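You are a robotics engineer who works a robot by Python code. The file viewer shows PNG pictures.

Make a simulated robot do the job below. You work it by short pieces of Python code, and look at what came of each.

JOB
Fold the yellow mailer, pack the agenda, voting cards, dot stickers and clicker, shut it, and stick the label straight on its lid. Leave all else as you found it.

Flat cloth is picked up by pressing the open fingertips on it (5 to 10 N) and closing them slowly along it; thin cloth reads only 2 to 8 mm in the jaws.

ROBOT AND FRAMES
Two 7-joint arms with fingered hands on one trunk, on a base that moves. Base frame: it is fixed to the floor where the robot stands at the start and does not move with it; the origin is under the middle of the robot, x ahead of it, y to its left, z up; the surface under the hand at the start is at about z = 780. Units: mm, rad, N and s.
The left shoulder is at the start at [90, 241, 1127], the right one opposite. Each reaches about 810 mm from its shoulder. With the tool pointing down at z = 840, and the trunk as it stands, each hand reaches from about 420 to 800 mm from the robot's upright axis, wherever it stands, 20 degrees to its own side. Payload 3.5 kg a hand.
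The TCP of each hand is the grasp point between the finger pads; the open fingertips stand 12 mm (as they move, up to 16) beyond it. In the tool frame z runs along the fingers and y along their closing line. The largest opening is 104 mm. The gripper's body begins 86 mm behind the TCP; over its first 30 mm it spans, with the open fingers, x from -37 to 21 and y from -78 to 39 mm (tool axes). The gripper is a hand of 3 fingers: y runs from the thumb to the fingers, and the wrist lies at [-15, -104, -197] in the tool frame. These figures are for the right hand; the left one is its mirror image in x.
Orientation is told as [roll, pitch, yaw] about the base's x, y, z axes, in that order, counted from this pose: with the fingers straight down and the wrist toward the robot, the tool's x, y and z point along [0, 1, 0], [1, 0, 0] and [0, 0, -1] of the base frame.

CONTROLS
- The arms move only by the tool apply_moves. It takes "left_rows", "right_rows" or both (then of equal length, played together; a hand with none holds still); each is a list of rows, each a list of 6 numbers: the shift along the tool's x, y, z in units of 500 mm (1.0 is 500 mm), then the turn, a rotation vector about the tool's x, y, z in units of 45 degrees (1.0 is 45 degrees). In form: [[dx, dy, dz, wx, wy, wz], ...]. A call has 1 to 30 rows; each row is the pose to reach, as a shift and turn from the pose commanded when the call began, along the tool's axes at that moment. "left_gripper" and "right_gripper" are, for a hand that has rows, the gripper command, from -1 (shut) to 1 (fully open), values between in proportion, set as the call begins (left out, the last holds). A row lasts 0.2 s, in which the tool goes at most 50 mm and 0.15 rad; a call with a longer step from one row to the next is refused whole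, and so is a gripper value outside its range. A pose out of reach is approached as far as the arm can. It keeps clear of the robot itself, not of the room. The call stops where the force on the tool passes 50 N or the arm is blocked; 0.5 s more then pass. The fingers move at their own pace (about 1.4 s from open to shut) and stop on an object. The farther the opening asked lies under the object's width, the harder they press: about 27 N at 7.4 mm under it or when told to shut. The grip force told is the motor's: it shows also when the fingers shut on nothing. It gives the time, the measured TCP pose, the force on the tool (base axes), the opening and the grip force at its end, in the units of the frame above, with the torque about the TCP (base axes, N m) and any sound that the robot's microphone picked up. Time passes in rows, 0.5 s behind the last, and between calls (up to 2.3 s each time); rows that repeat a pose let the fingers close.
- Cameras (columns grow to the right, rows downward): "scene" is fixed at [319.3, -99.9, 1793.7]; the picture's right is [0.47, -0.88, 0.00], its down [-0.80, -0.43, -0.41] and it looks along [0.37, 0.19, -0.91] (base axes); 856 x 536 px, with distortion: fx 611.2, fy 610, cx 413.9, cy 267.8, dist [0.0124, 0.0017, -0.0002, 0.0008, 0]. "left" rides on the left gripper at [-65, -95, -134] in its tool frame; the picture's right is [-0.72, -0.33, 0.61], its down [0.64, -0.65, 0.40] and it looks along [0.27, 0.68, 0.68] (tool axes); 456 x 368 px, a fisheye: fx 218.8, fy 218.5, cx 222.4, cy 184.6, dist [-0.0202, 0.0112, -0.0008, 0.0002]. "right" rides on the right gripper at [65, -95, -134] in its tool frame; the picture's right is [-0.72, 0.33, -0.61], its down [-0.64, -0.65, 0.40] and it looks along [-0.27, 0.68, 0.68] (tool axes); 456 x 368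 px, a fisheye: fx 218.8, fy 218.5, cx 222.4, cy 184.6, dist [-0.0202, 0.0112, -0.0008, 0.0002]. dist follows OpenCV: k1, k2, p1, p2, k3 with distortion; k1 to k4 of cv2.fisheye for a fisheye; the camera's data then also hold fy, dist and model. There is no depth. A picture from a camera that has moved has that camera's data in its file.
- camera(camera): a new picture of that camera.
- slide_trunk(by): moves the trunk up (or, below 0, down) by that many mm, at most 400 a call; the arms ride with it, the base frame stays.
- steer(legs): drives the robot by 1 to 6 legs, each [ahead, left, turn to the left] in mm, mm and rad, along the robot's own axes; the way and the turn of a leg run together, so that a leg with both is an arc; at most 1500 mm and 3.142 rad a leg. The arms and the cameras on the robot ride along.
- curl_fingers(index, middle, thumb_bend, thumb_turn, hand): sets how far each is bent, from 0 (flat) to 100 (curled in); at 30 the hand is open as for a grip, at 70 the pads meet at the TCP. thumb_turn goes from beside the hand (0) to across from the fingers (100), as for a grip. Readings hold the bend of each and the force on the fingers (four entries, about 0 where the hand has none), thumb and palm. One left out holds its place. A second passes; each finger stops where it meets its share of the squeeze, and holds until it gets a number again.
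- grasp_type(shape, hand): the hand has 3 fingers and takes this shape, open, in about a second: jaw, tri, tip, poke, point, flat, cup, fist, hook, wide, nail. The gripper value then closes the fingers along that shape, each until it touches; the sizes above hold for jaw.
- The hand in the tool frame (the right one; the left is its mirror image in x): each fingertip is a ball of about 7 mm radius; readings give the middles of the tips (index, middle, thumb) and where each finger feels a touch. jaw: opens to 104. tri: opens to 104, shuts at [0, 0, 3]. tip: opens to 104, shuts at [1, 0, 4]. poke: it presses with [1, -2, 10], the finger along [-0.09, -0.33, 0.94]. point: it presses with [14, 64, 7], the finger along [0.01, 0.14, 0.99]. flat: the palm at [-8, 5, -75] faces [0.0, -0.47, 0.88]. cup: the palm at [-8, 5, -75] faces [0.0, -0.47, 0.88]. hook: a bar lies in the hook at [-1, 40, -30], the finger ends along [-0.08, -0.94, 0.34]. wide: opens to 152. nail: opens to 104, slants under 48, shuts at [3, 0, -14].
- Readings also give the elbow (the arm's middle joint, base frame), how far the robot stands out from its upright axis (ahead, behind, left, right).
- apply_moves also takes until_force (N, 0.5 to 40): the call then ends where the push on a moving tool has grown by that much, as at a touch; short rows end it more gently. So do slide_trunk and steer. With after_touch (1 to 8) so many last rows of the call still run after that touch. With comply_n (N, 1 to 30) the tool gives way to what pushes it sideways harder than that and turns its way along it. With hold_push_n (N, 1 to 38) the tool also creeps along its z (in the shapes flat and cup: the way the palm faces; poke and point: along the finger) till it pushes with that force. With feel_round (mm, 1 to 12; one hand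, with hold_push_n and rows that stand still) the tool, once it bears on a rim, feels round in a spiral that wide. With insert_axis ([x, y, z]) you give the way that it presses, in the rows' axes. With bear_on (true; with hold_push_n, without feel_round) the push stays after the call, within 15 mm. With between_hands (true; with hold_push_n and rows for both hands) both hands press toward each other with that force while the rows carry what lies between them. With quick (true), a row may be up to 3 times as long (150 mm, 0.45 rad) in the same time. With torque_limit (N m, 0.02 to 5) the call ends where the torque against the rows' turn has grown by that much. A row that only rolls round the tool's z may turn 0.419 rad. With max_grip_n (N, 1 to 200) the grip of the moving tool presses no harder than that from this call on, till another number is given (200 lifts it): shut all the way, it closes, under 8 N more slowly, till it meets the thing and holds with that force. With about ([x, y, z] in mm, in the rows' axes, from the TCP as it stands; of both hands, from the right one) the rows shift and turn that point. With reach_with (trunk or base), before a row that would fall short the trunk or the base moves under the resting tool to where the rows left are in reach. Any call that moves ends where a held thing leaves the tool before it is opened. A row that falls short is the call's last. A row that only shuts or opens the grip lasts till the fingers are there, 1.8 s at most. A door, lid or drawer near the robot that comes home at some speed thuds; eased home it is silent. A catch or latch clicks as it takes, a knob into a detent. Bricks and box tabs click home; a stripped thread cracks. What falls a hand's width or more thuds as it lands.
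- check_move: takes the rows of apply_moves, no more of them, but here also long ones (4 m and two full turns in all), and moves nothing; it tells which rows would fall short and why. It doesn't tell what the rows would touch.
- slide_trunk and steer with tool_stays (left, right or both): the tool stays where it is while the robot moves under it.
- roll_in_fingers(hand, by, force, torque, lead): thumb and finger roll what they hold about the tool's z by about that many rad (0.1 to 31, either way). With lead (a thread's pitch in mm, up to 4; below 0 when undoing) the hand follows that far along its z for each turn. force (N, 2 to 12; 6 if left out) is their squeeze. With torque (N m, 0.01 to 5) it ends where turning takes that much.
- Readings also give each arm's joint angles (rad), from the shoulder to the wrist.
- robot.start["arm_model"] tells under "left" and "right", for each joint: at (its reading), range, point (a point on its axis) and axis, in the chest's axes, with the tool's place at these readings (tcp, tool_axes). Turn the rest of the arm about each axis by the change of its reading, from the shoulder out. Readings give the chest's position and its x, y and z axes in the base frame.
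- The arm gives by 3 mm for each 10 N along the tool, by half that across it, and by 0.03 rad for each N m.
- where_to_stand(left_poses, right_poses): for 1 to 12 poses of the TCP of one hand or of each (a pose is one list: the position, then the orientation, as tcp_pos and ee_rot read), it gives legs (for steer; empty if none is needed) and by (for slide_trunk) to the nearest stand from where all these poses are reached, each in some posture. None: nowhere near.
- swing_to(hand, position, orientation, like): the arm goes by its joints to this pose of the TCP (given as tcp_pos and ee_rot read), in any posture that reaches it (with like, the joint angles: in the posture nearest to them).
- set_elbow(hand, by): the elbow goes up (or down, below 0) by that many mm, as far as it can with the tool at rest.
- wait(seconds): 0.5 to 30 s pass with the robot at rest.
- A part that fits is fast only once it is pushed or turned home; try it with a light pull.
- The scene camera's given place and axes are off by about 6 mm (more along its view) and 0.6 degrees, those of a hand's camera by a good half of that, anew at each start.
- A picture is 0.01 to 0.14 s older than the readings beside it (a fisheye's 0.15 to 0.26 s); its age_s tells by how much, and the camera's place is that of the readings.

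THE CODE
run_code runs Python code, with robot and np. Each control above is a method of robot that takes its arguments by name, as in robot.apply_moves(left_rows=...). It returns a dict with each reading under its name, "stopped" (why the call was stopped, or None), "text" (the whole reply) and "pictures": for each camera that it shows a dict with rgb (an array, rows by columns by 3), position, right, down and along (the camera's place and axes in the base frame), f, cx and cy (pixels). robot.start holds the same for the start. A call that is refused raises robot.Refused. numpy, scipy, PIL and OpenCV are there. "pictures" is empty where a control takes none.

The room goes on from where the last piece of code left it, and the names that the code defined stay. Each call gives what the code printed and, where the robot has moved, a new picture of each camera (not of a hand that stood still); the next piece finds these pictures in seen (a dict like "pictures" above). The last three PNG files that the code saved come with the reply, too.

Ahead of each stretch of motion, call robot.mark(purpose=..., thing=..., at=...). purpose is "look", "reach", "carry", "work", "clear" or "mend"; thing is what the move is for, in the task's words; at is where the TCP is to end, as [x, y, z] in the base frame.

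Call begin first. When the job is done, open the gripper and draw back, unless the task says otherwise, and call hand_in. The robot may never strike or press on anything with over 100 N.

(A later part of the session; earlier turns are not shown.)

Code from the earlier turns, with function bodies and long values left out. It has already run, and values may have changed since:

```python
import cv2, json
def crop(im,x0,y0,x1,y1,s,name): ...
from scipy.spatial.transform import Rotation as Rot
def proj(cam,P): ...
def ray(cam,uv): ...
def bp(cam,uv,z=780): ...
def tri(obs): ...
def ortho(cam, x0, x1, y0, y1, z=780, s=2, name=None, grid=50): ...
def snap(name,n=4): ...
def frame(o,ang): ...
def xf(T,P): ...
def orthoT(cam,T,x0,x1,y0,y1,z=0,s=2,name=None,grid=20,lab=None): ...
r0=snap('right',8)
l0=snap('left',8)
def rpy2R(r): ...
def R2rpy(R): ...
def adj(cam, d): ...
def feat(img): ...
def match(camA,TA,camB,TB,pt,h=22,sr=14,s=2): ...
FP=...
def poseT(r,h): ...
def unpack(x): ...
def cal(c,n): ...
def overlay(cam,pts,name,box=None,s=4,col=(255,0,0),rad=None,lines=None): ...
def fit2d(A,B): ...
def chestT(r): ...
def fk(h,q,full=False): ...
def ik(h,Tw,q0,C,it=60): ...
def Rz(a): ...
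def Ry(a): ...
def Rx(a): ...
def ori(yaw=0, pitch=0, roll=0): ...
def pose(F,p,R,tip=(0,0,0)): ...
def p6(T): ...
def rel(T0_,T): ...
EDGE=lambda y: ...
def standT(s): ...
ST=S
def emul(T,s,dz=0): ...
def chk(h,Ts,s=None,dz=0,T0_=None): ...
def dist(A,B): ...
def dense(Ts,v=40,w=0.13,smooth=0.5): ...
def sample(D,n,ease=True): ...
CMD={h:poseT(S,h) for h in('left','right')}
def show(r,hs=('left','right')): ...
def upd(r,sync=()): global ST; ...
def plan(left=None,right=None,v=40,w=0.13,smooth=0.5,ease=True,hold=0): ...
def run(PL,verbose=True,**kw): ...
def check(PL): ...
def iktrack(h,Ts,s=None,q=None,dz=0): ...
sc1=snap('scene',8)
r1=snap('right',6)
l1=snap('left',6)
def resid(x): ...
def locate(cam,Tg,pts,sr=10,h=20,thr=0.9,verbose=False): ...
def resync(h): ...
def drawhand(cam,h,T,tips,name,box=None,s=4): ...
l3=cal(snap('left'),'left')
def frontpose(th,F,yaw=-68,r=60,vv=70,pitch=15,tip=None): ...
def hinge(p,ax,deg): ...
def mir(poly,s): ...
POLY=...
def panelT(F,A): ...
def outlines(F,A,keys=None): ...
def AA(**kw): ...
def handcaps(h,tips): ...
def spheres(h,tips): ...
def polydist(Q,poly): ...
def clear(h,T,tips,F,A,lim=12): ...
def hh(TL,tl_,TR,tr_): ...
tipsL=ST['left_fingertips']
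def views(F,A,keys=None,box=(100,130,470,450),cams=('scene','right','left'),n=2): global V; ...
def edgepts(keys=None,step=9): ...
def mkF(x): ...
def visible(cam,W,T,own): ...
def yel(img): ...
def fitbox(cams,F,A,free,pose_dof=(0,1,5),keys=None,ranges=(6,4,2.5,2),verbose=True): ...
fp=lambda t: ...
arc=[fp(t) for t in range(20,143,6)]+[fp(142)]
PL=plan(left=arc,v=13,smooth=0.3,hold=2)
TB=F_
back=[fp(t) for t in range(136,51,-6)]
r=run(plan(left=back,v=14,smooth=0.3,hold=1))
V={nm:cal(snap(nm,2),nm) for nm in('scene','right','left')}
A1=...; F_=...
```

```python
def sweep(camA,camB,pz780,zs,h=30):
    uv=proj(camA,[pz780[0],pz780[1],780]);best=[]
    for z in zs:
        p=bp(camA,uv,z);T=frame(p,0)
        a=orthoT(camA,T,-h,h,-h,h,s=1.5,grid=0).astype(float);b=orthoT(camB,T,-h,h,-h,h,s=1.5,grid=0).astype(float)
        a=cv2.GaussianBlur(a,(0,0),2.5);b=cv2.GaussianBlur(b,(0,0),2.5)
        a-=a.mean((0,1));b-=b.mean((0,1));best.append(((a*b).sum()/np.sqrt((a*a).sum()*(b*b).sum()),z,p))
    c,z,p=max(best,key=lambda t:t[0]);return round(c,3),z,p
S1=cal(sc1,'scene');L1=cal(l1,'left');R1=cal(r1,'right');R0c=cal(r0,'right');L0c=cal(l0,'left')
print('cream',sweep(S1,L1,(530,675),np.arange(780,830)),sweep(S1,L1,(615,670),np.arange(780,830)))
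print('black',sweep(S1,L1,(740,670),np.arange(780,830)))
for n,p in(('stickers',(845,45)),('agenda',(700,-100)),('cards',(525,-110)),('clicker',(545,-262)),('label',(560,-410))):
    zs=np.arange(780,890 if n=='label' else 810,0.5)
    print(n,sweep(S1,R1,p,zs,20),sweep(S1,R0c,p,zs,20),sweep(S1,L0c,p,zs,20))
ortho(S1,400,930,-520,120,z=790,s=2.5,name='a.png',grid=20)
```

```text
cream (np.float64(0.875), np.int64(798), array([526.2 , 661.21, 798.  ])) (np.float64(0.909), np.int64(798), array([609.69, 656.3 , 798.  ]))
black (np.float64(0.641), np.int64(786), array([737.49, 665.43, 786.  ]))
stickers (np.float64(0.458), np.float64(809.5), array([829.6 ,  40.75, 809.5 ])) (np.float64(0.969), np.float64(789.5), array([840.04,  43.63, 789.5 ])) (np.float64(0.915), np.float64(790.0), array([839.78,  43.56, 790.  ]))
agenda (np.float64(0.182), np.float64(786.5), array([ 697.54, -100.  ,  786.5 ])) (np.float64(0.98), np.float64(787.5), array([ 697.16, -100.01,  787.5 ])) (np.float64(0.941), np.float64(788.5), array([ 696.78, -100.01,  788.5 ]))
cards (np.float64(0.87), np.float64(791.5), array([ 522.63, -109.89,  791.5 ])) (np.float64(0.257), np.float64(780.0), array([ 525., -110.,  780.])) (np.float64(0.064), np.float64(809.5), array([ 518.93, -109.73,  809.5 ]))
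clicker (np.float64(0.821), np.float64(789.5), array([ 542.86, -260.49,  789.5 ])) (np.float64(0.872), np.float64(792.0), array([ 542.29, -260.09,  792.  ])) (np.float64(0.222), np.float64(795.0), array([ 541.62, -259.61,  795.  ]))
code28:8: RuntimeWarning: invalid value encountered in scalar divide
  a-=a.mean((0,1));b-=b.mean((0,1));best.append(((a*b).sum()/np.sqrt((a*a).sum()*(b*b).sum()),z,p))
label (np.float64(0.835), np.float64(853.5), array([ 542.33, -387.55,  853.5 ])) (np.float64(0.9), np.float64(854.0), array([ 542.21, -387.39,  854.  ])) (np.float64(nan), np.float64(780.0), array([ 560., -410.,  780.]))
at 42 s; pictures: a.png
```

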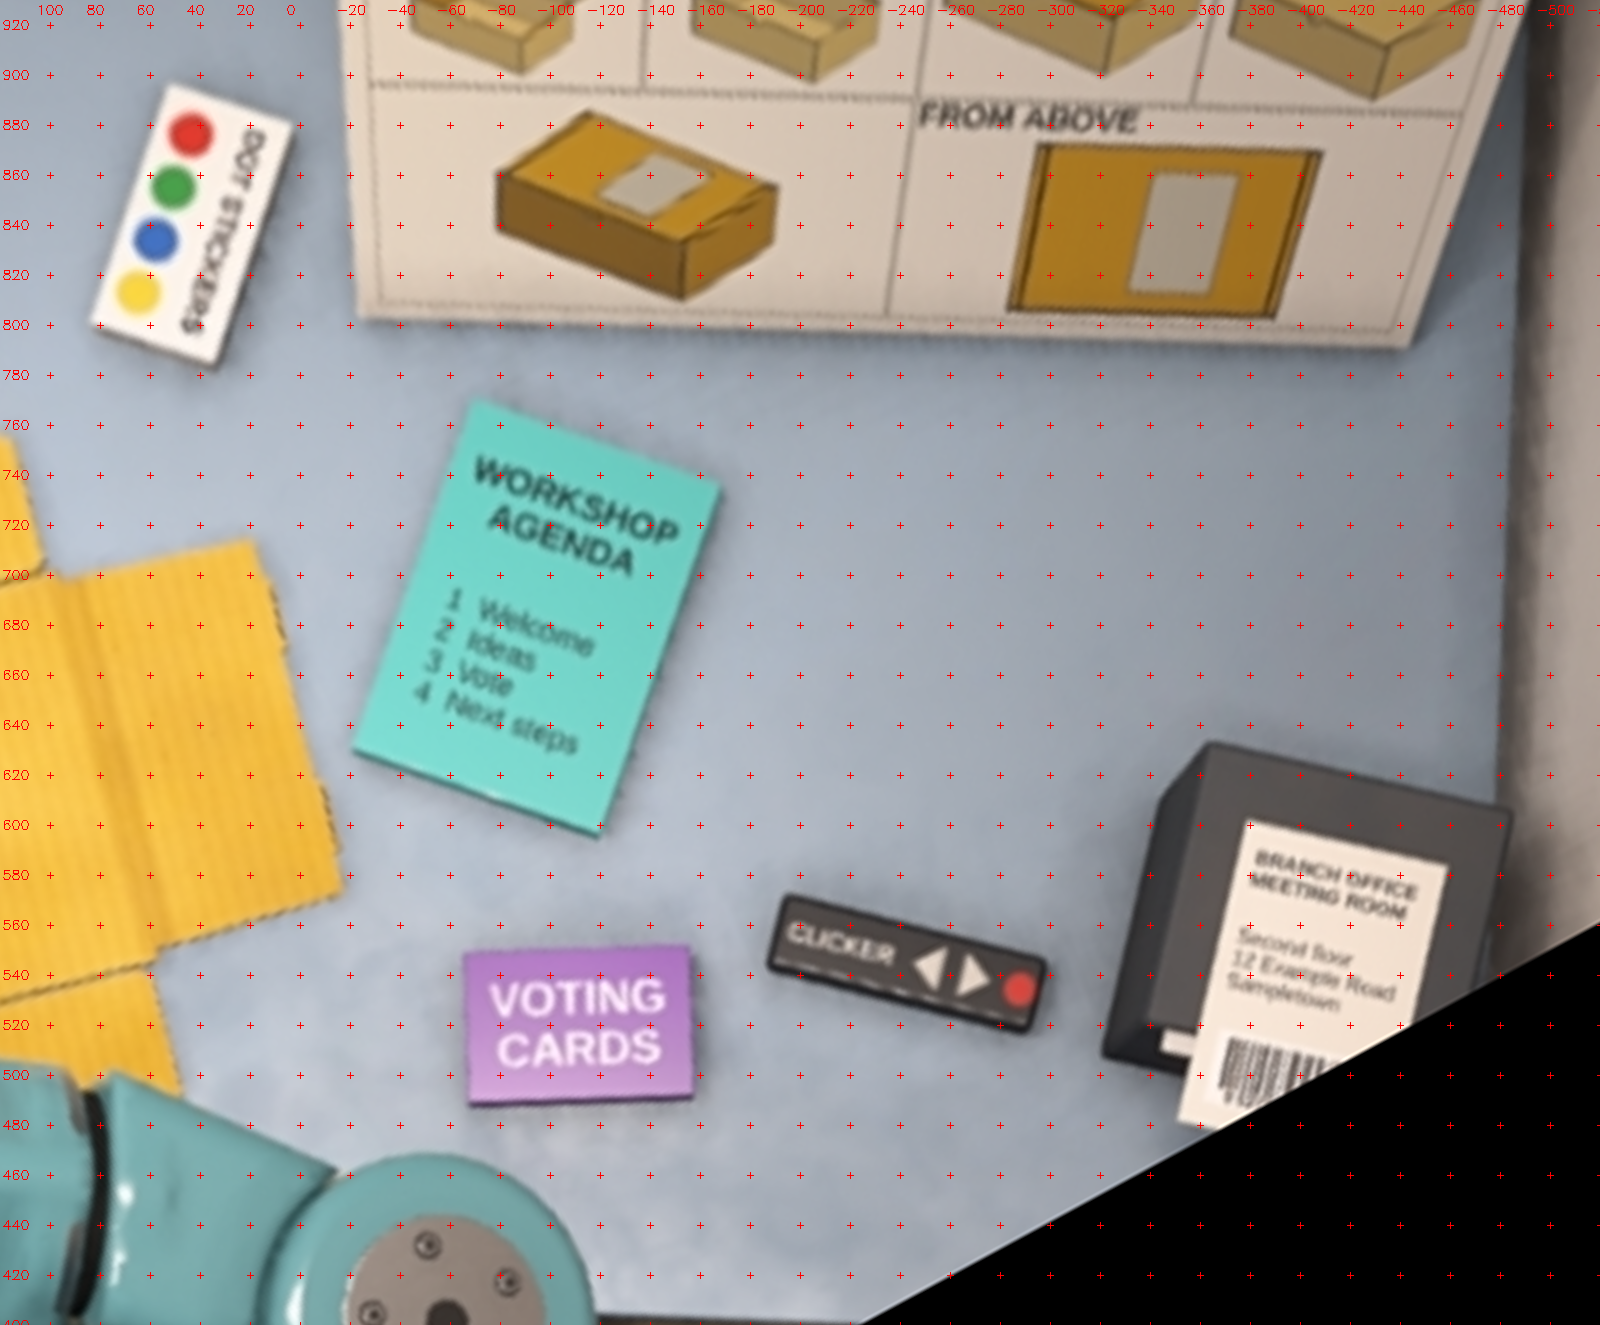

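```python
TB=F_.copy();TB[:2,3]=[496.4,276.3]
TF=frame([466.5,277,781.5],np.radians(0))
IL=np.array([-10.5,93.1,-19.9]);tipsL=[[-10.5,93.1,-19.9],[10.9,105.6,-19.5],[-40.6,56.6,-47.1]]
def backpose(th,F,yaw=-90,pitch=10,roll=0,r=62,vv=108):
    a=np.radians(th);return pose(F,[80+r*np.cos(a)+8*np.sin(a),vv,r*np.sin(a)-8*np.cos(a)],ori(yaw,pitch,roll),IL)
def earneed(h,T,tips,F,A,key):
    for e in range(0,90,3):
        A=dict(A);A[key]=e
        if not any(s.startswith(key) for s in clear(h,T,tips,F,A,-1.5)): return e
Ts=[]
for th,yaw,pitch in((18,-90,16),(30,-90,15),(45,-92,13),(60,-94,10),(75,-96,6),(90,-98,3),(105,-98,0),(120,-96,0),(140,-92,0),(160,-90,0)):
    T=backpose(th,TF,yaw,pitch);A=AA(back=th,front=69);Ts.append(T)
    print(th,clear('left',T,tipsL,TF,A,6),'ear',earneed('left',T,tipsL,TF,A,'bearL'))
Ts=[pose(TF,[131,222,18],ori(-88,12),IL)]+Ts
for s in(None,(50,258,-0.04),(70,290,-0.04)):
    print(s);iktrack('left',Ts,s)
print(chk('left',[pose(TF,[0,280,90],ori(-80,10),IL)]+Ts)['text'])
```

```text
18 ['back-index -8', 'lid-middle -7', 'bearL-index -6', 'wingL-middle -7', 'table-index 5'] ear None
30 ['back-index -7', 'lid-middle -4', 'bearL-index -6', 'wingL-middle -8'] ear None
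45 ['back-index -6', 'lid-index 2', 'bearL-index -8', 'wingL-middle1 -10'] ear None
60 ['back-index -5', 'lid-index 1', 'bearL-index -6', 'wingL-index1 -5'] ear None
75 ['back-index -3', 'lid-index 1', 'bearL-index -3', 'wingL-index1 -8'] ear None
90 ['back-index -1', 'lid-index 2', 'bearL-index 1', 'wingL-index1 1'] ear 0
105 ['back-index -1', 'lid-index 4', 'bearL-index 3', 'wingL-thumb -4'] ear 0
120 ['back-index -1', 'lid-index 6', 'bearL-index 5', 'wingL-thumb -7'] ear 0
140 ['back-index -1', 'bearL-index 6', 'wingL-thumb 0'] ear 0
160 ['back-index -1'] ear 0
None
    [ 1.21  0.48 -0.2   0.37  1.23 -1.66 -1.9 ] 13 0.03 elbow [ 347.  620. 1008.] wrist [598. 722. 939.]
    [ 1.24  0.28 -0.18  0.29  1.21 -1.56 -1.87] 7 0.02 elbow [ 366.  564. 1005.] wrist [624. 621. 913.]
    [ 1.29  0.28 -0.2   0.23  1.2  -1.57 -1.88] 0 0.0 elbow [ 372.  563. 1019.] wrist [630. 622. 926.]
    [ 1.18  0.31 -0.2   0.54  1.2  -1.66 -1.71] 0 0.0 elbow [356. 572. 990.] wrist [630. 616. 948.]
    [ 1.12  0.33 -0.21  0.73  1.19 -1.72 -1.61] 0 0.0 elbow [347. 579. 977.] wrist [626. 608. 972.]
    [ 1.08  0.35 -0.23  0.91  1.17 -1.78 -1.52] 0 0.0 elbow [340. 584. 968.] wrist [618. 596. 995.]
    [ 1.05  0.37 -0.25  1.04  1.17 -1.83 -1.46] 0 0.0 elbow [333. 589. 961.] wrist [ 609.  586. 1010.]
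    [ 0.99  0.39 -0.25  1.2   1.16 -1.86 -1.37] 0 0.0 elbow [321. 596. 949.] wrist [ 591.  577. 1021.]
    [ 0.9   0.41 -0.21  1.34  1.17 -1.86 -1.29] 0 0.0 elbow [303. 604. 932.] wrist [ 569.  579. 1017.]
    [ 0.77  0.44 -0.17  1.5   1.17 -1.83 -1.2 ] 0 0.0 elbow [275. 613. 911.] wrist [ 537.  581. 1005.]
    [ 0.68  0.45 -0.14  1.58  1.16 -1.8  -1.17] 0 0.0 elbow [254. 617. 898.] wrist [517. 582. 988.]
(50, 258, -0.04)
    [ 0.95  0.57 -0.17  0.77  1.37 -1.73 -1.73] 0 0.0 elbow [301. 647. 960.] wrist [566. 731. 932.]
    [ 0.91  0.39 -0.2   0.88  1.35 -1.62 -1.6 ] 0 0.0 elbow [307. 597. 933.] wrist [585. 625. 909.]
    [ 0.89  0.41 -0.2   0.98  1.35 -1.64 -1.53] 0 0.0 elbow [302. 602. 930.] wrist [581. 623. 926.]
    [ 0.89  0.42 -0.21  1.06  1.34 -1.69 -1.47] 0 0.0 elbow [302. 606. 932.] wrist [581. 617. 948.]
    [ 0.89  0.44 -0.23  1.16  1.33 -1.73 -1.41] 0 0.0 elbow [300. 612. 933.] wrist [577. 609. 972.]
    [ 0.88  0.46 -0.25  1.28  1.32 -1.78 -1.34] 0 0.0 elbow [297. 617. 934.] wrist [569. 597. 995.]
    [ 0.87  0.48 -0.27  1.37  1.31 -1.82 -1.29] 0 0.0 elbow [293. 622. 933.] wrist [ 560.  587. 1010.]
    [ 0.83  0.51 -0.27  1.5   1.29 -1.84 -1.22] 0 0.0 elbow [283. 629. 928.] wrist [ 542.  578. 1021.]
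    [ 0.74  0.53 -0.24  1.61  1.3  -1.82 -1.16] 0 0.0 elbow [264. 637. 917.] wrist [ 520.  580. 1017.]
    [ 0.62  0.56 -0.19  1.74  1.29 -1.77 -1.08] 0 0.0 elbow [235. 647. 903.] wrist [ 488.  583. 1005.]
    [ 0.52  0.57 -0.16  1.8   1.27 -1.72 -1.06] 0 0.0 elbow [213. 651. 894.] wrist [468. 584. 988.]
(70, 290, -0.04)
    [ 0.79  0.56 -0.12  1.06  1.39 -1.71 -1.56] 0 0.0 elbow [271. 648. 930.] wrist [546. 699. 932.]
    [ 0.8   0.37 -0.2   1.1   1.34 -1.59 -1.47] 0 0.0 elbow [285. 593. 910.] wrist [565. 593. 909.]
    [ 0.79  0.39 -0.2   1.18  1.34 -1.61 -1.41] 0 0.0 elbow [282. 597. 909.] wrist [561. 591. 926.]
    [ 0.8   0.4  -0.21  1.25  1.34 -1.66 -1.36] 0 0.0 elbow [284. 601. 912.] wrist [561. 585. 948.]
    [ 0.81  0.42 -0.23  1.33  1.33 -1.71 -1.3 ] 0 0.0 elbow [284. 606. 915.] wrist [557. 577. 972.]
    [ 0.81  0.44 -0.26  1.43  1.31 -1.76 -1.23] 0 0.0 elbow [284. 611. 918.] wrist [549. 565. 995.]
    [ 0.81  0.46 -0.28  1.51  1.3  -1.8  -1.19] 0 0.0 elbow [282. 615. 918.] wrist [ 540.  555. 1010.]
    [ 0.77  0.48 -0.29  1.63  1.28 -1.82 -1.11] 0 0.0 elbow [274. 621. 915.] wrist [ 522.  546. 1021.]
    [ 0.7   0.5  -0.26  1.73  1.28 -1.8  -1.06] 0 0.0 elbow [256. 628. 905.] wrist [ 500.  548. 1017.]
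    [ 0.57  0.53 -0.22  1.86  1.26 -1.76 -0.98] 0 0.0 elbow [227. 638. 892.] wrist [ 468.  551. 1005.]
    [ 0.48  0.54 -0.2   1.92  1.23 -1.71 -0.97] 0 0.0 elbow [204. 642. 884.] wrist [448. 552. 988.]
left hand would fall short: row 2, 3 (row 2: the arm is stretched; short by 20.0 mm and 0.017 rad; another posture of the arm reaches the last pose; with reach_with the robot looks for a place from which the rows are in reach)
left fingertips at the last pose, as now bent (base frame): [[491.0, 383.0, 810.0], [513.0, 371.0, 808.0], [462.0, 420.0, 836.0]]
at 42 s; pictures: scene
```

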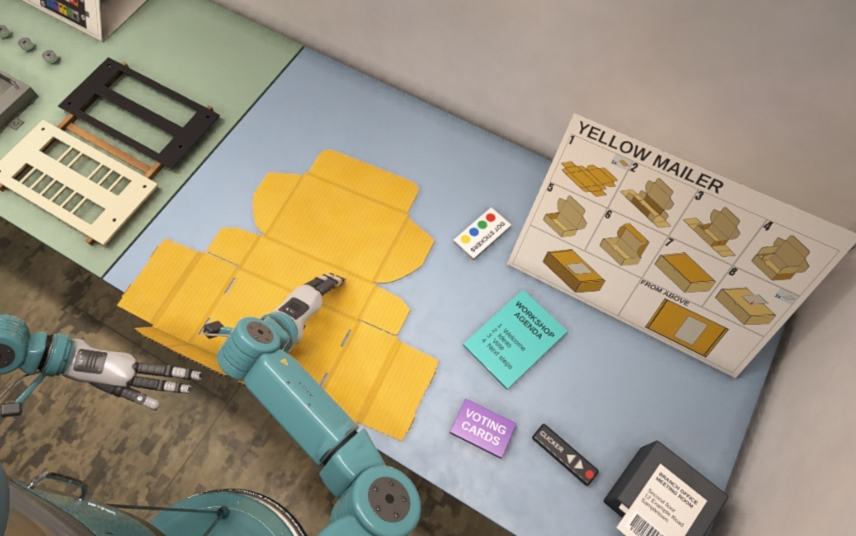

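```python
def profile(cam,Ttool,x,name,flip=1):
    # plane x=const of the tool frame: picture up = -z, picture left = +y
    M=np.eye(4);M[:3,0]=[0,0,-1];M[:3,1]=[0,1,0];M[:3,2]=[1,0,0];M[:3,3]=[x,0,0]
    return orthoT(cam,Ttool@M,-30,230,-160,130,s=4,name=name,grid=20)
Tr=poseT(ST,'right')
Tr3=Tr
profile(l3,Tr3,10,'a.png')
profile(V['right'],Tr,10,'b.png')
profile(V['left'],poseT(ST,'left'),-10,'c.png')
```

```text
at 42 s; pictures: a.png, b.png, c.png
```

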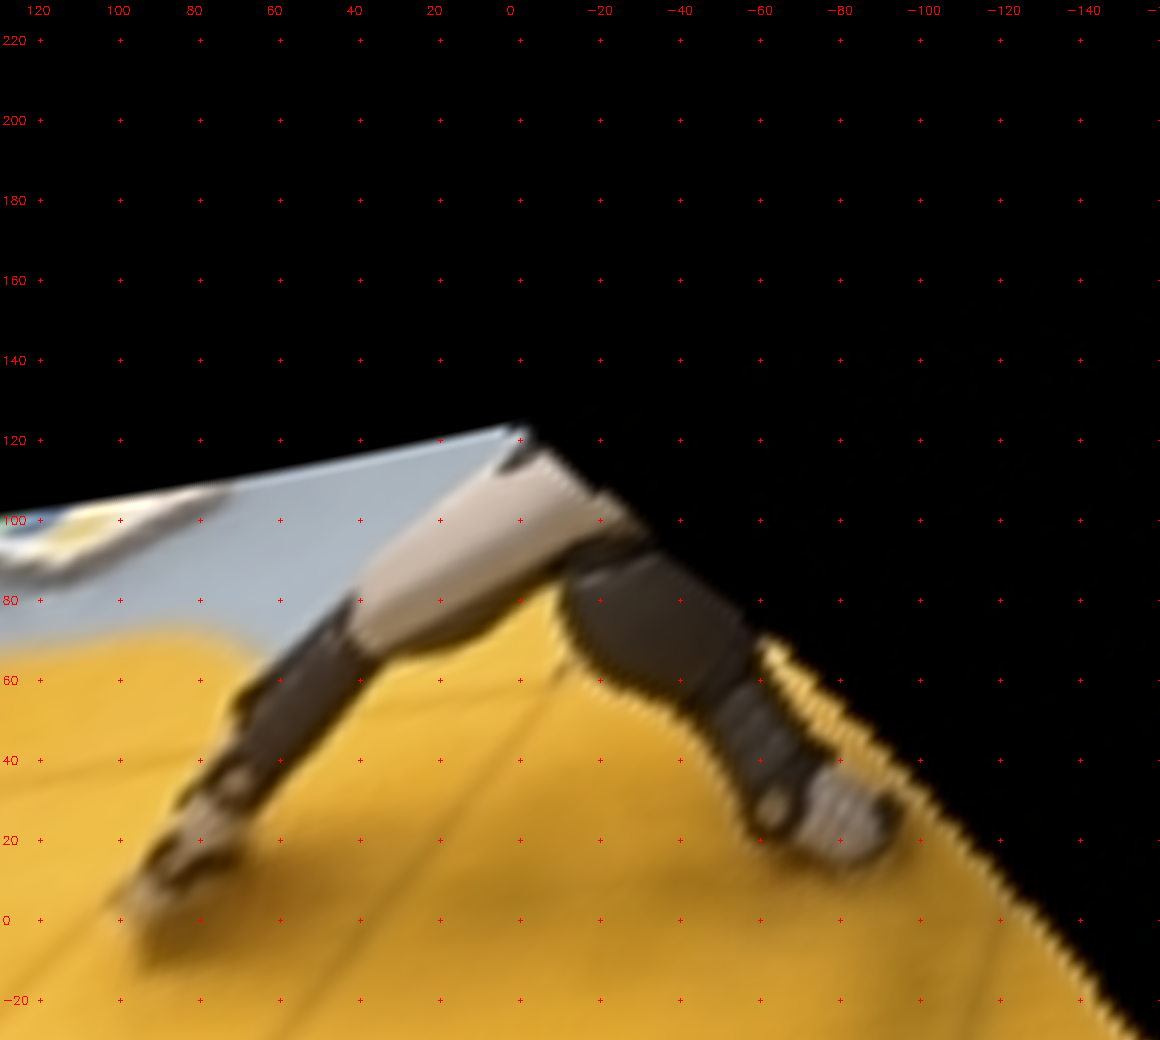

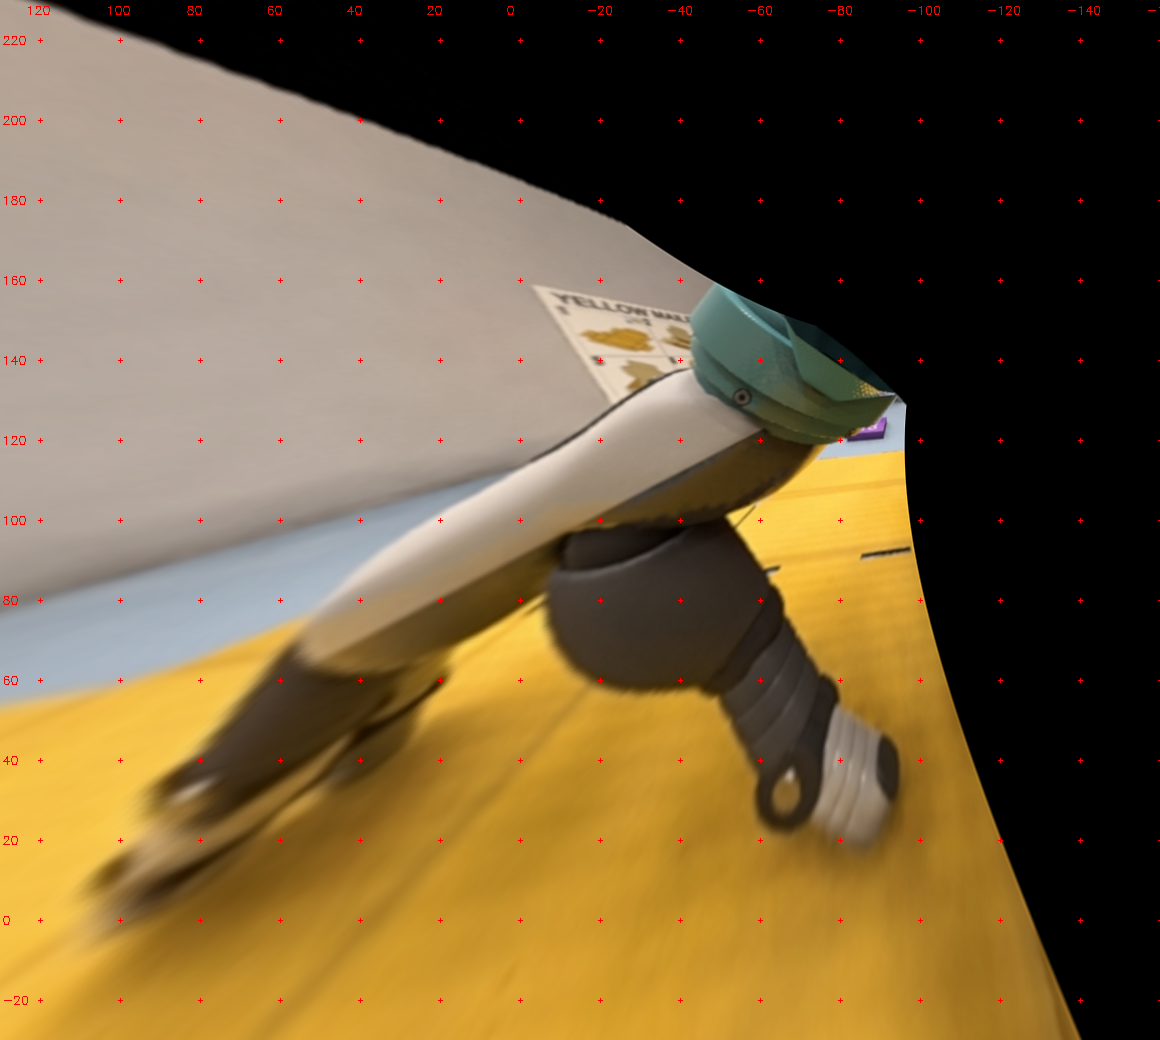

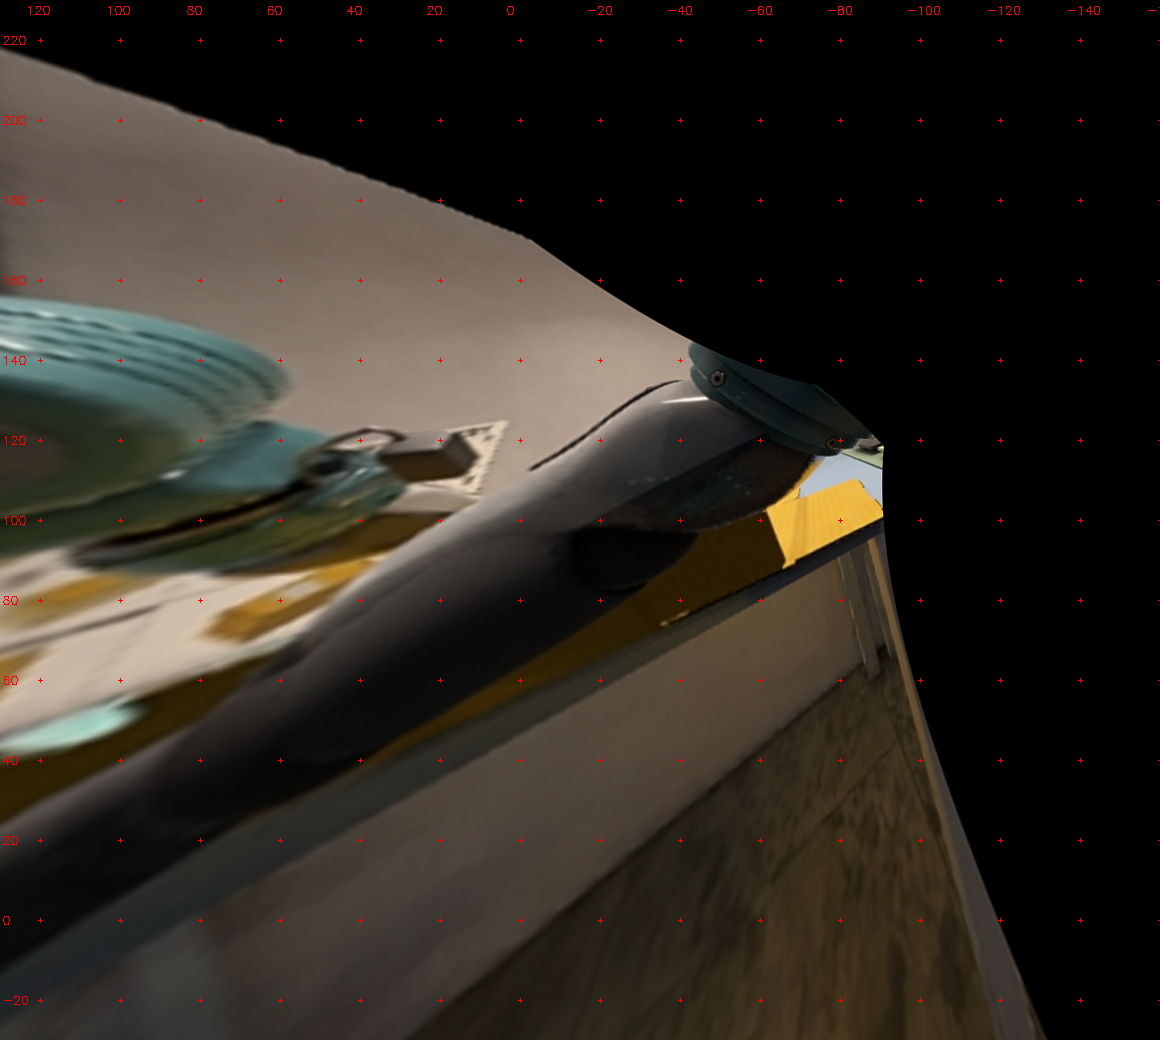

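```python
robot.mark(purpose='reach',thing='back wall of the yellow mailer',at=[float(v) for v in pose(TF,[131,222,18],ori(-88,22),IL)[:3,3]])
r=upd(robot.curl_fingers(thumb_bend=85,hand='left'));print(r['left_fingertips'],r['left_bend'],r['left_finger forces'])
V={nm:cal(snap(nm,2),nm) for nm in('scene','left')}
overlay(V['scene'],xf(poseT(r,'left'),r['left_fingertips']),'a.png',(0,300,220,440),6,rad=7)
```

```text
[[-11.3, 93.8, -21.8], [11.1, 106.2, -19.6], [-64.5, 37.6, -52.4]] [0.0, 0.0, 88.0, 2.0] [0.0, 0.0, 0.1, 0.0, 0.0, 0.0]
at 43 s; pictures: scene, left, a.png
```

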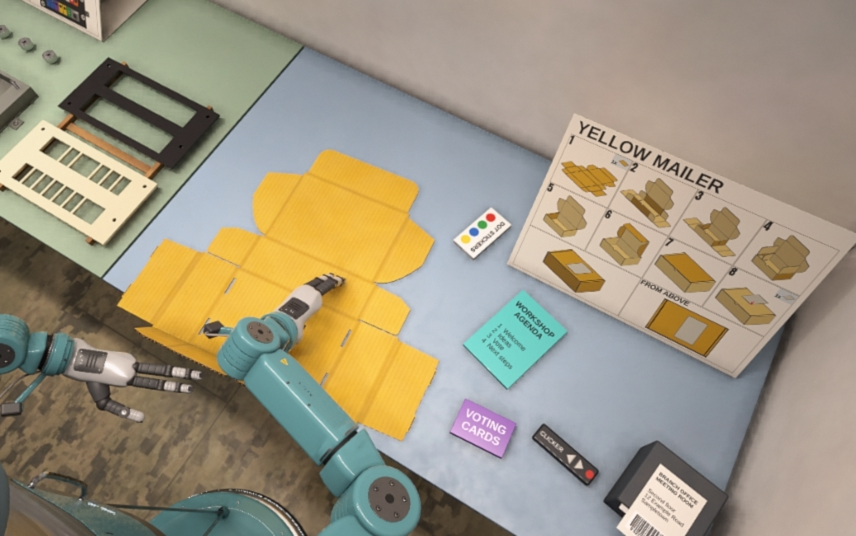

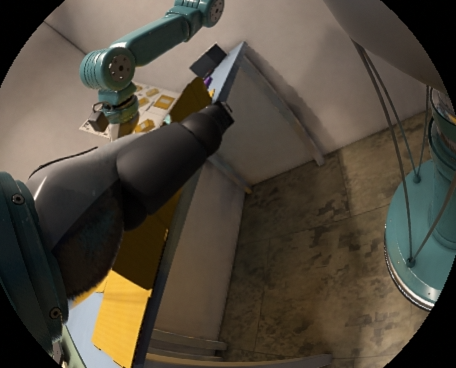

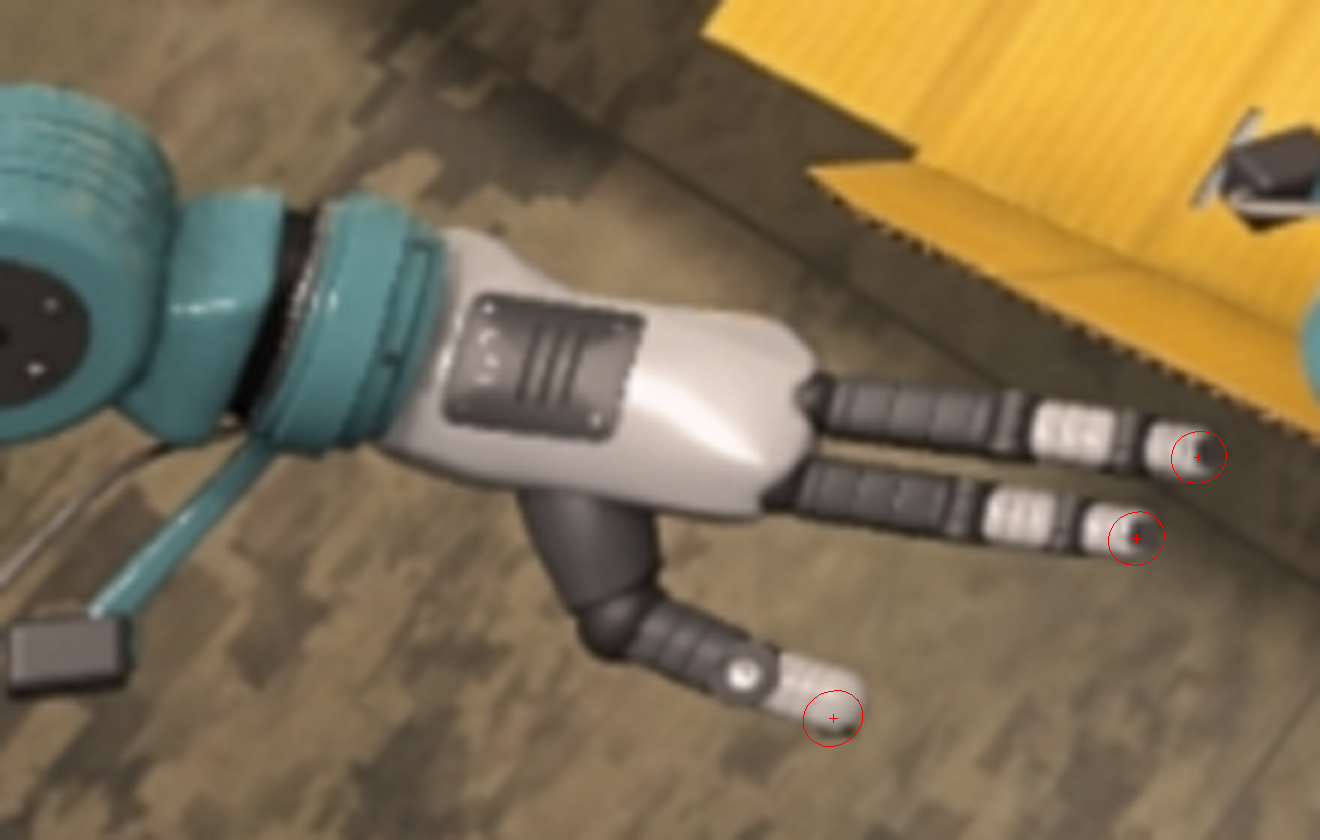

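```python
r=upd(robot.grasp_type(shape='flat',hand='left'));print(r['left_fingertips'],r['left_bend'])
def handcaps(h,tips):
    m=np.array([1 if h=='right' else -1,1,1.]);t=np.array(tips,float)
    C=[((-15,-104,-197),(-15,-104,-197),56,'wrist'),((-15,-88,-176),(-15,-70,-152),38,'wrist'),((-8,-52,-128),(-3,-15,-106),21,'palm'),((8,-15,-104),(10,24,-82),14,'palm'),((-14,-15,-106),(-14,26,-86),14,'palm'),((68,-103,-142),(68,-103,-142),22,'cam'),((65,-100,-140),(20,-70,-150),8,'cam')]
    C=[(np.array(a)*m,np.array(b)*m,rr,n) for a,b,rr,n in C]
    for i,(mc,L,nm) in enumerate((((10,30,-78),86,'index'),((-11,33,-83),97,'middle'))):
        mc=np.array(mc)*m;d=t[i]-mc;l=np.linalg.norm(d);n=np.array([0,d[2],-d[1]]);n/=np.linalg.norm(n)
        hgt=np.sqrt(max((L/2)**2-(l/2)**2,0))*0.85
        k=mc+d*0.52+n*hgt;C+=[(mc,k,8.5,nm+'1'),(k,t[i],7.3,nm)]
    b=np.array([10,-24,-90])*m;d=t[2]-b;l=np.linalg.norm(d);k=b+d*0.42
    if abs(t[2][0])<20:
        n=np.array([0,-d[2],d[1]]);n/=np.linalg.norm(n);k=k+n*np.sqrt(max(50**2-(l/2)**2,0))*0.6
    C+=[(b,k,14,'thumb1'),(k,t[2],8.3,'thumb')]
    return C
def sdist(h,T,tips,F,A,k):
    # signed distance to the outer side of panel k, for spheres over the panel
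    P,Rr,N=spheres(h,tips);Q=xf(np.linalg.inv(panelT(F,A)[k])@T,P);Q0=Q.copy();Q0[:,2]=-0.9
    e=polydist(Q0,POLY[k])+0.9
    return np.where(e<1e-6,-Q[:,2]-1.8-Rr,np.hypot(e,np.maximum(-Q[:,2]-1.8,0))-Rr),N
from scipy.optimize import minimize
def hR(yaw,pitch,roll):
    # roll about the line of the flat fingers
    return ori(yaw,pitch)@Rot.from_rotvec(np.array([0,0.75,0.66])*np.radians(roll)).as_matrix()
def backpose(th,F,yaw=-90,pitch=10,roll=0,r=62,vv=108):
    a=np.radians(th);return pose(F,[80+r*np.cos(a)+9*np.sin(a),vv,r*np.sin(a)-9*np.cos(a)],hR(yaw,pitch,roll),IL)
print('thumb z at roll +30/-30',[xf(np.linalg.inv(TF)@backpose(90,TF,-90,20,ro),tipsL[2]) for ro in(30,-30)])
for th,yaw,pitch,roll in((22,-90,25,0),(35,-91,25,-8),(50,-94,23,-18),(65,-97,20,-30),(80,-99,17,-40),(95,-100,14,-48),(110,-100,10,-50),(125,-98,6,-48),(140,-95,2,-40),(160,-92,-2,-25)):
  for sg in(1,):
    T=backpose(th,TF,yaw,pitch,roll*sg);A=AA(back=th,front=69);o=[]
    for k in('bearL','wingL','lid'):
        d,N=sdist('left',T,tipsL,TF,A,k);o.append('%s %s %.0f'%(k,N[d.argmin()],d.min()))
    print(th,o,[s for s in clear('left',T,tipsL,TF,A,15) if s[:3] in('tab','out','inL','FRA','top','fea')])
```

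```text
[[-10.9, 97.6, -26.7], [11.1, 106.2, -19.6], [-40.5, 56.2, -47.7]] [0.0, 0.0, 32.0, 1.0]
thumb z at roll +30/-30 [array([ 64.77, 156.9 ,  61.53]), array([ 61.08, 145.95,  89.54])]
22 ['bearL thumb -21', 'wingL middle1 -14', 'lid middle -3'] ['table-index 9', 'FRAME-cam -6']
35 ['bearL thumb -29', 'wingL middle1 -4', 'lid middle 6'] ['FRAME-cam 14']
50 ['bearL thumb -34', 'wingL index1 5', 'lid index 5'] []
65 ['bearL thumb -2', 'wingL index1 2', 'lid index 5'] []
80 ['bearL index 2', 'wingL thumb -6', 'lid index 6'] []
95 ['bearL index 4', 'wingL thumb -15', 'lid index 7'] []
110 ['bearL index 5', 'wingL thumb -3', 'lid index 7'] []
125 ['bearL index 6', 'wingL thumb 8', 'lid index 8'] []
140 ['bearL index 7', 'wingL index 11', 'lid index 8'] []
160 ['bearL index 7', 'wingL index 12', 'lid index 8'] []
at 44 s; pictures: scene, left
```

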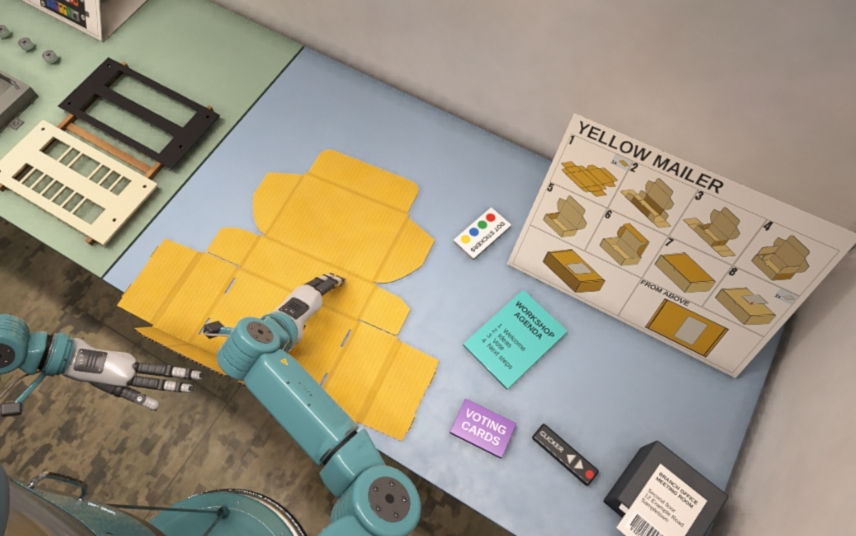

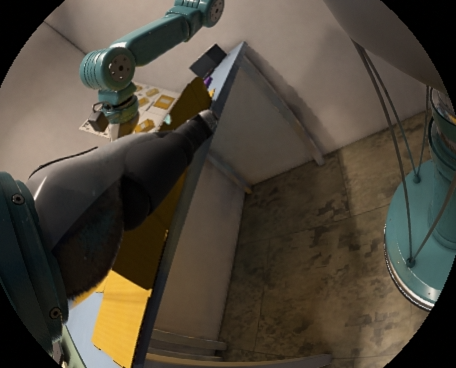

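```python
def clear(h,T,tips,F,A,lim=12):
    P,Rr,N=spheres(h,tips);W=xf(T,P);out=[]
    for k,Tp in panelT(F,A).items():
        d=polydist(xf(np.linalg.inv(Tp),W),POLY[k])-Rr;i=d.argmin()
        if d[i]<lim: out.append('%s-%s %.0f'%(k,N[i],d[i]))
    dx=np.maximum(EDGE(W[:,1])-W[:,0],0);dz=np.maximum(np.maximum(W[:,2]-780.5,755-W[:,2]),0);d=np.hypot(dx,dz)-Rr;i=d.argmin()
    if d[i]<lim: out.append('table-%s %.0f'%(N[i],d[i]))
    dd=np.linalg.norm(np.maximum(np.maximum(np.array([478,625,0])-W,W-np.array([850,950,800])),0),axis=1)-Rr;i=dd.argmin()
    if dd[i]<lim+10: out.append('FRAME-%s %.0f'%(N[i],dd[i]))
    return out
tipsL=[[-10.7,96,-24.5],[11,106,-19.6],[-40.5,56.2,-47.7]];IL=np.array(tipsL[0])
BK=((25,-92,20,6),(35,-94,20,14),(50,-97,18,26),(65,-100,16,36),(80,-102,14,44),(95,-102,11,50),(110,-101,7,52),(125,-99,3,50),(140,-96,0,44),(160,-92,-3,30))
Ts=[]
for th,yaw,pitch,roll in BK:
    T=backpose(th,TF,yaw,pitch,roll);A=AA(back=th,front=69);o=[];Ts.append(T)
    for k in('bearL','wingL','lid'):
        d,N=sdist('left',T,tipsL,TF,A,k);o.append('%s %s %.0f'%(k,N[d.argmin()],d.min()))
    print(th,o,[s for s in clear('left',T,tipsL,TF,A,15) if s[:3] in('tab','out','inL','FRA','top','fea')])
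sB=(60,265,-0.04)
iktrack('left',Ts,sB)
# right hand: rocking and holding poses
TH=np.array([-0.4,-84.2,-15.9]);MR=np.array([-11,106,-19.6]);tipsRh=[[10.7,95,-23],[-11,106,-19.6],list(TH)]
rock=pose(TF,[-72,-33,-1],ori(-8,28),TH);hold=pose(TF,[-14,40,7],ori(22,0),MR)
iktrack('right',[pose(TF,[-71,-33,7],ori(-8,4),TH),rock]);iktrack('right',[rock,hold],sB)
for yaw,pitch,u in((22,0,-14),(22,6,-14),(10,6,-14),(22,10,-20)):
    hold=pose(TF,[u,40,7],ori(yaw,pitch),MR)
    print(yaw,pitch,u,[(th,clear('right',hold,tipsRh,TF,AA(back=th,front=69),3)) for th in(125,135,145)])
```

```text
25 ['bearL index1 -18', 'wingL middle1 -11', 'lid middle 0'] ['table-index 12', 'FRAME-cam 16']
35 ['bearL thumb -16', 'wingL middle1 -9', 'lid middle 1'] ['FRAME-cam 19']
50 ['bearL thumb -13', 'wingL middle1 -6', 'lid middle 2'] []
65 ['bearL thumb -9', 'wingL index1 -1', 'lid index 4'] []
80 ['bearL thumb -4', 'wingL index1 1', 'lid index 5'] []
95 ['bearL thumb -2', 'wingL index 6', 'lid index 6'] []
110 ['bearL thumb -1', 'wingL index 8', 'lid index 6'] []
125 ['bearL thumb -1', 'wingL index 9', 'lid index 7'] []
140 ['bearL thumb 1', 'wingL index 10', 'lid index 8'] []
160 ['bearL index 7', 'wingL index 12', 'lid index 8'] []
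    [ 0.9   0.38 -0.19  0.85  1.4  -1.62 -1.75] 0 0.0 elbow [306. 594. 930.] wrist [582. 624. 896.]
    [ 0.92  0.38 -0.19  0.88  1.41 -1.63 -1.87] 0 0.0 elbow [309. 594. 933.] wrist [586. 622. 909.]
    [ 0.92  0.39 -0.2   0.98  1.41 -1.65 -2.01] 0 0.0 elbow [308. 597. 934.] wrist [588. 614. 936.]
    [ 0.91  0.4  -0.21  1.08  1.42 -1.68 -2.12] 0 0.0 elbow [306. 600. 934.] wrist [585. 605. 959.]
    [ 0.88  0.42 -0.21  1.21  1.43 -1.69 -2.19] 0 0.0 elbow [299. 605. 929.] wrist [575. 598. 977.]
    [ 0.82  0.44 -0.2   1.37  1.43 -1.69 -2.2 ] 0 0.0 elbow [286. 613. 921.] wrist [555. 590. 993.]
    [ 0.76  0.48 -0.21  1.53  1.4  -1.68 -2.13] 0 0.0 elbow [272. 622. 914.] wrist [ 532.  580. 1008.]
    [ 0.71  0.51 -0.21  1.67  1.34 -1.67 -2.  ] 0 0.0 elbow [257. 631. 908.] wrist [ 509.  570. 1016.]
    [ 0.64  0.53 -0.21  1.78  1.28 -1.67 -1.82] 0 0.0 elbow [241. 639. 902.] wrist [ 486.  564. 1015.]
    [ 0.55  0.55 -0.2   1.87  1.2  -1.68 -1.52] 0 0.0 elbow [220. 645. 893.] wrist [ 462.  560. 1004.]
    [ 1.07  0.25 -1.39  1.87  0.19 -1.72  1.49] 0 0.0 elbow [309. -40. 939.] wrist [361. 234. 968.]
    [ 1.07  0.24 -1.64  1.97 -0.27 -1.84  1.63] 0 0.0 elbow [305. -36. 934.] wrist [290. 244. 931.]
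    [ 0.75  0.25 -1.5   2.12 -0.59 -1.88  1.39] 0 0.0 elbow [236. -36. 874.] wrist [232. 238. 931.]
    [ 0.7   0.23 -1.48  2.29 -0.06 -1.8   1.11] 0 0.0 elbow [222. -32. 865.] wrist [200. 228. 966.]
22 0 -14 [(125, ['base-middle -0', 'front-palm -9', 'table-middle 1']), (135, ['base-middle -0', 'front-palm -9', 'table-middle 1']), (145, ['base-middle -0', 'front-palm -9', 'tuck-wrist -15', 'table-middle 1'])]
22 6 -14 [(125, ['base-middle -0', 'front-palm -14', 'table-middle 1']), (135, ['base-middle -0', 'front-palm -14', 'table-middle 1']), (145, ['base-middle -0', 'front-palm -14', 'tuck-wrist 1', 'table-middle 1'])]
10 6 -14 [(125, ['base-middle -0', 'front-palm -15', 'table-middle 1']), (135, ['base-middle -0', 'front-palm -15', 'table-middle 1']), (145, ['base-middle -0', 'front-palm -15', 'table-middle 1'])]
22 10 -20 [(125, ['base-middle -0', 'front-palm -14', 'table-middle 1']), (135, ['base-middle -0', 'front-palm -14', 'table-middle 1']), (145, ['base-middle -0', 'front-palm -14', 'table-middle 1'])]
at 44 s; pictures: none, as the robot has not moved
```

```python
A=AA(front=68.7)
print(xf(np.linalg.inv(TB)@CMD['left'],IL))
way=[pose(TB,[-150,170,50],ori(-75,20),IL),pose(TB,[-110,245,60],ori(-82,20),IL),pose(TF,[68,235,40],ori(-90,20),IL)]
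PL=plan(left=way,v=40,w=0.12);check(PL)
for T in PL['left']: print(clear('left',T,tipsL,TB,A,20),end=' ')
robot.mark(purpose='reach',thing='back wall of the yellow mailer',at=[float(v) for v in pose(TF,[128,235,40],ori(-90,20),IL)[:3,3]])
r=run(PL)
r=upd(robot.steer(legs=[[60,8,0]],tool_stays='right'),('left',));show(r);print(r['robot x, y, heading'],r.get('right_touch'))
```

```text
[-145.95   58.57   44.83]
left 11 every row is in reach
left 
['front-middle 15'] ['front-middle 15', 'fearL-middle 16'] ['fearL-middle 15'] ['fearL-middle 5'] ['fearL-middle 9'] [] [] [] [] ['FRAME-thumb1 27'] ['FRAME-thumb1 25'] t 47.0 stopped: None sound: []
  left [546.2 593.5 766.6] [ -0.17 -20.   -90.24] F [0.3, -0.8, 0.1] open 0.2 g 0.0 ff [0.0, 0.0, 0.0, 0.0, 0.0, 0.0] q [ 1.01  0.59 -0.19  0.58  1.48 -1.8  -1.87]
t 49.0 stopped: None sound: []
  left [604.5 599.1 767. ] [ -0.11 -19.94 -90.18] F [0.6, -1.1, -0.6] open 0.2 g 0.1 ff [0.0, 0.1, 0.0, 0.0, 0.0, 0.0] q [ 1.02  0.59 -0.19  0.58  1.48 -1.79 -1.87]
  right [543.8 236.2 778.3] [ 0.11 -3.72 -2.64] F [2.4, 0.0, 7.8] open 152.8 g 4.5 ff [0.0, 2.3, 0.0, 0.0, 6.0, 0.1] q [ 1.08  0.29 -1.4   1.89  0.22 -1.63  1.42]
[53.6, 265.1, -0.036] [None, [-11.1, 88.0, 1.6], [0.1, -85.0, -10.3]]
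at 49 s; pictures: scene, left
```

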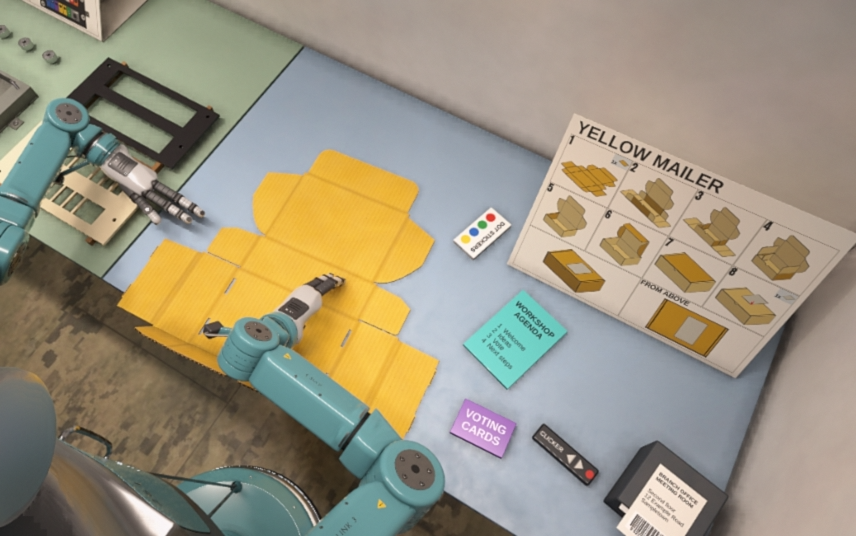

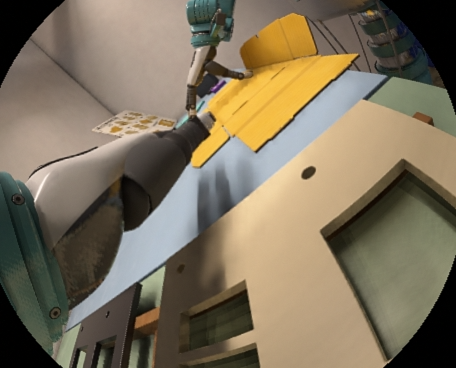

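```python
resync('right')
Tc=CMD['right'];th0=xf(Tc,TH);print(th0)
W=frame([0,0,0],0)
Te=pose(W,[392.5,th0[1]+6,th0[2]],Rz(-8)@Tc[:3,:3],TH)
PL={'right':sample(dense([Tc,Te]),11)};check(PL)
robot.mark(purpose='carry',thing='yellow mailer',at=[float(v) for v in Te[:3,3]])
r=run(PL,hold_push_n=5);print(r.get('right_touch'),xf(poseT(r,'right'),r['right_fingertips']))
V={nm:cal(snap(nm,2),nm) for nm in('scene','right','left')}
TB=locate(V['scene'],frame([466,279,781.5],0.0),FP,sr=14)
TB,A1=fitbox(list(V.values()),TB,AA(front=68.7),['front','back','lid'],pose_dof=(0,1,2,4,5))
views(TB,A1,cams=('scene','left'))
```

```text
[458.1  239.68 785.19]
right 11 every row is in reach
right 
t 50.6 stopped: stopped in row 6 (right hand): the held thing left the tool; the commanded pose is now the measured one sound: []
  right [520.3 233.4 779.4] [ 0.11 -3.32 -4.87] F [0.0, 0.3, 0.7] open 152.4 g 0.7 ff [0.0, 0.1, 0.0, 0.1, 1.3, 0.1] q [ 1.04  0.29 -1.4   1.96  0.19 -1.72  1.46]
[None, None, [-0.5, -84.0, -9.1]] [[602.96 236.07 795.01]
 [607.55 214.81 790.33]
 [435.45 240.8  790.18]]
blank [484.36 277.1 ] 2.62 n 15 scale 0.9992 rms 0.41
fit [482.4 276.1 783.2   0.   -0.3   2.5] {'front': (np.float64(68.2), 0.4), 'back': (np.float64(-1.4), 0.5), 'lid': (np.float64(1.0), 0.5)} n [240, 166, 346] med 0.68
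at 51 s; pictures: scene, right, s.png, l.png
```

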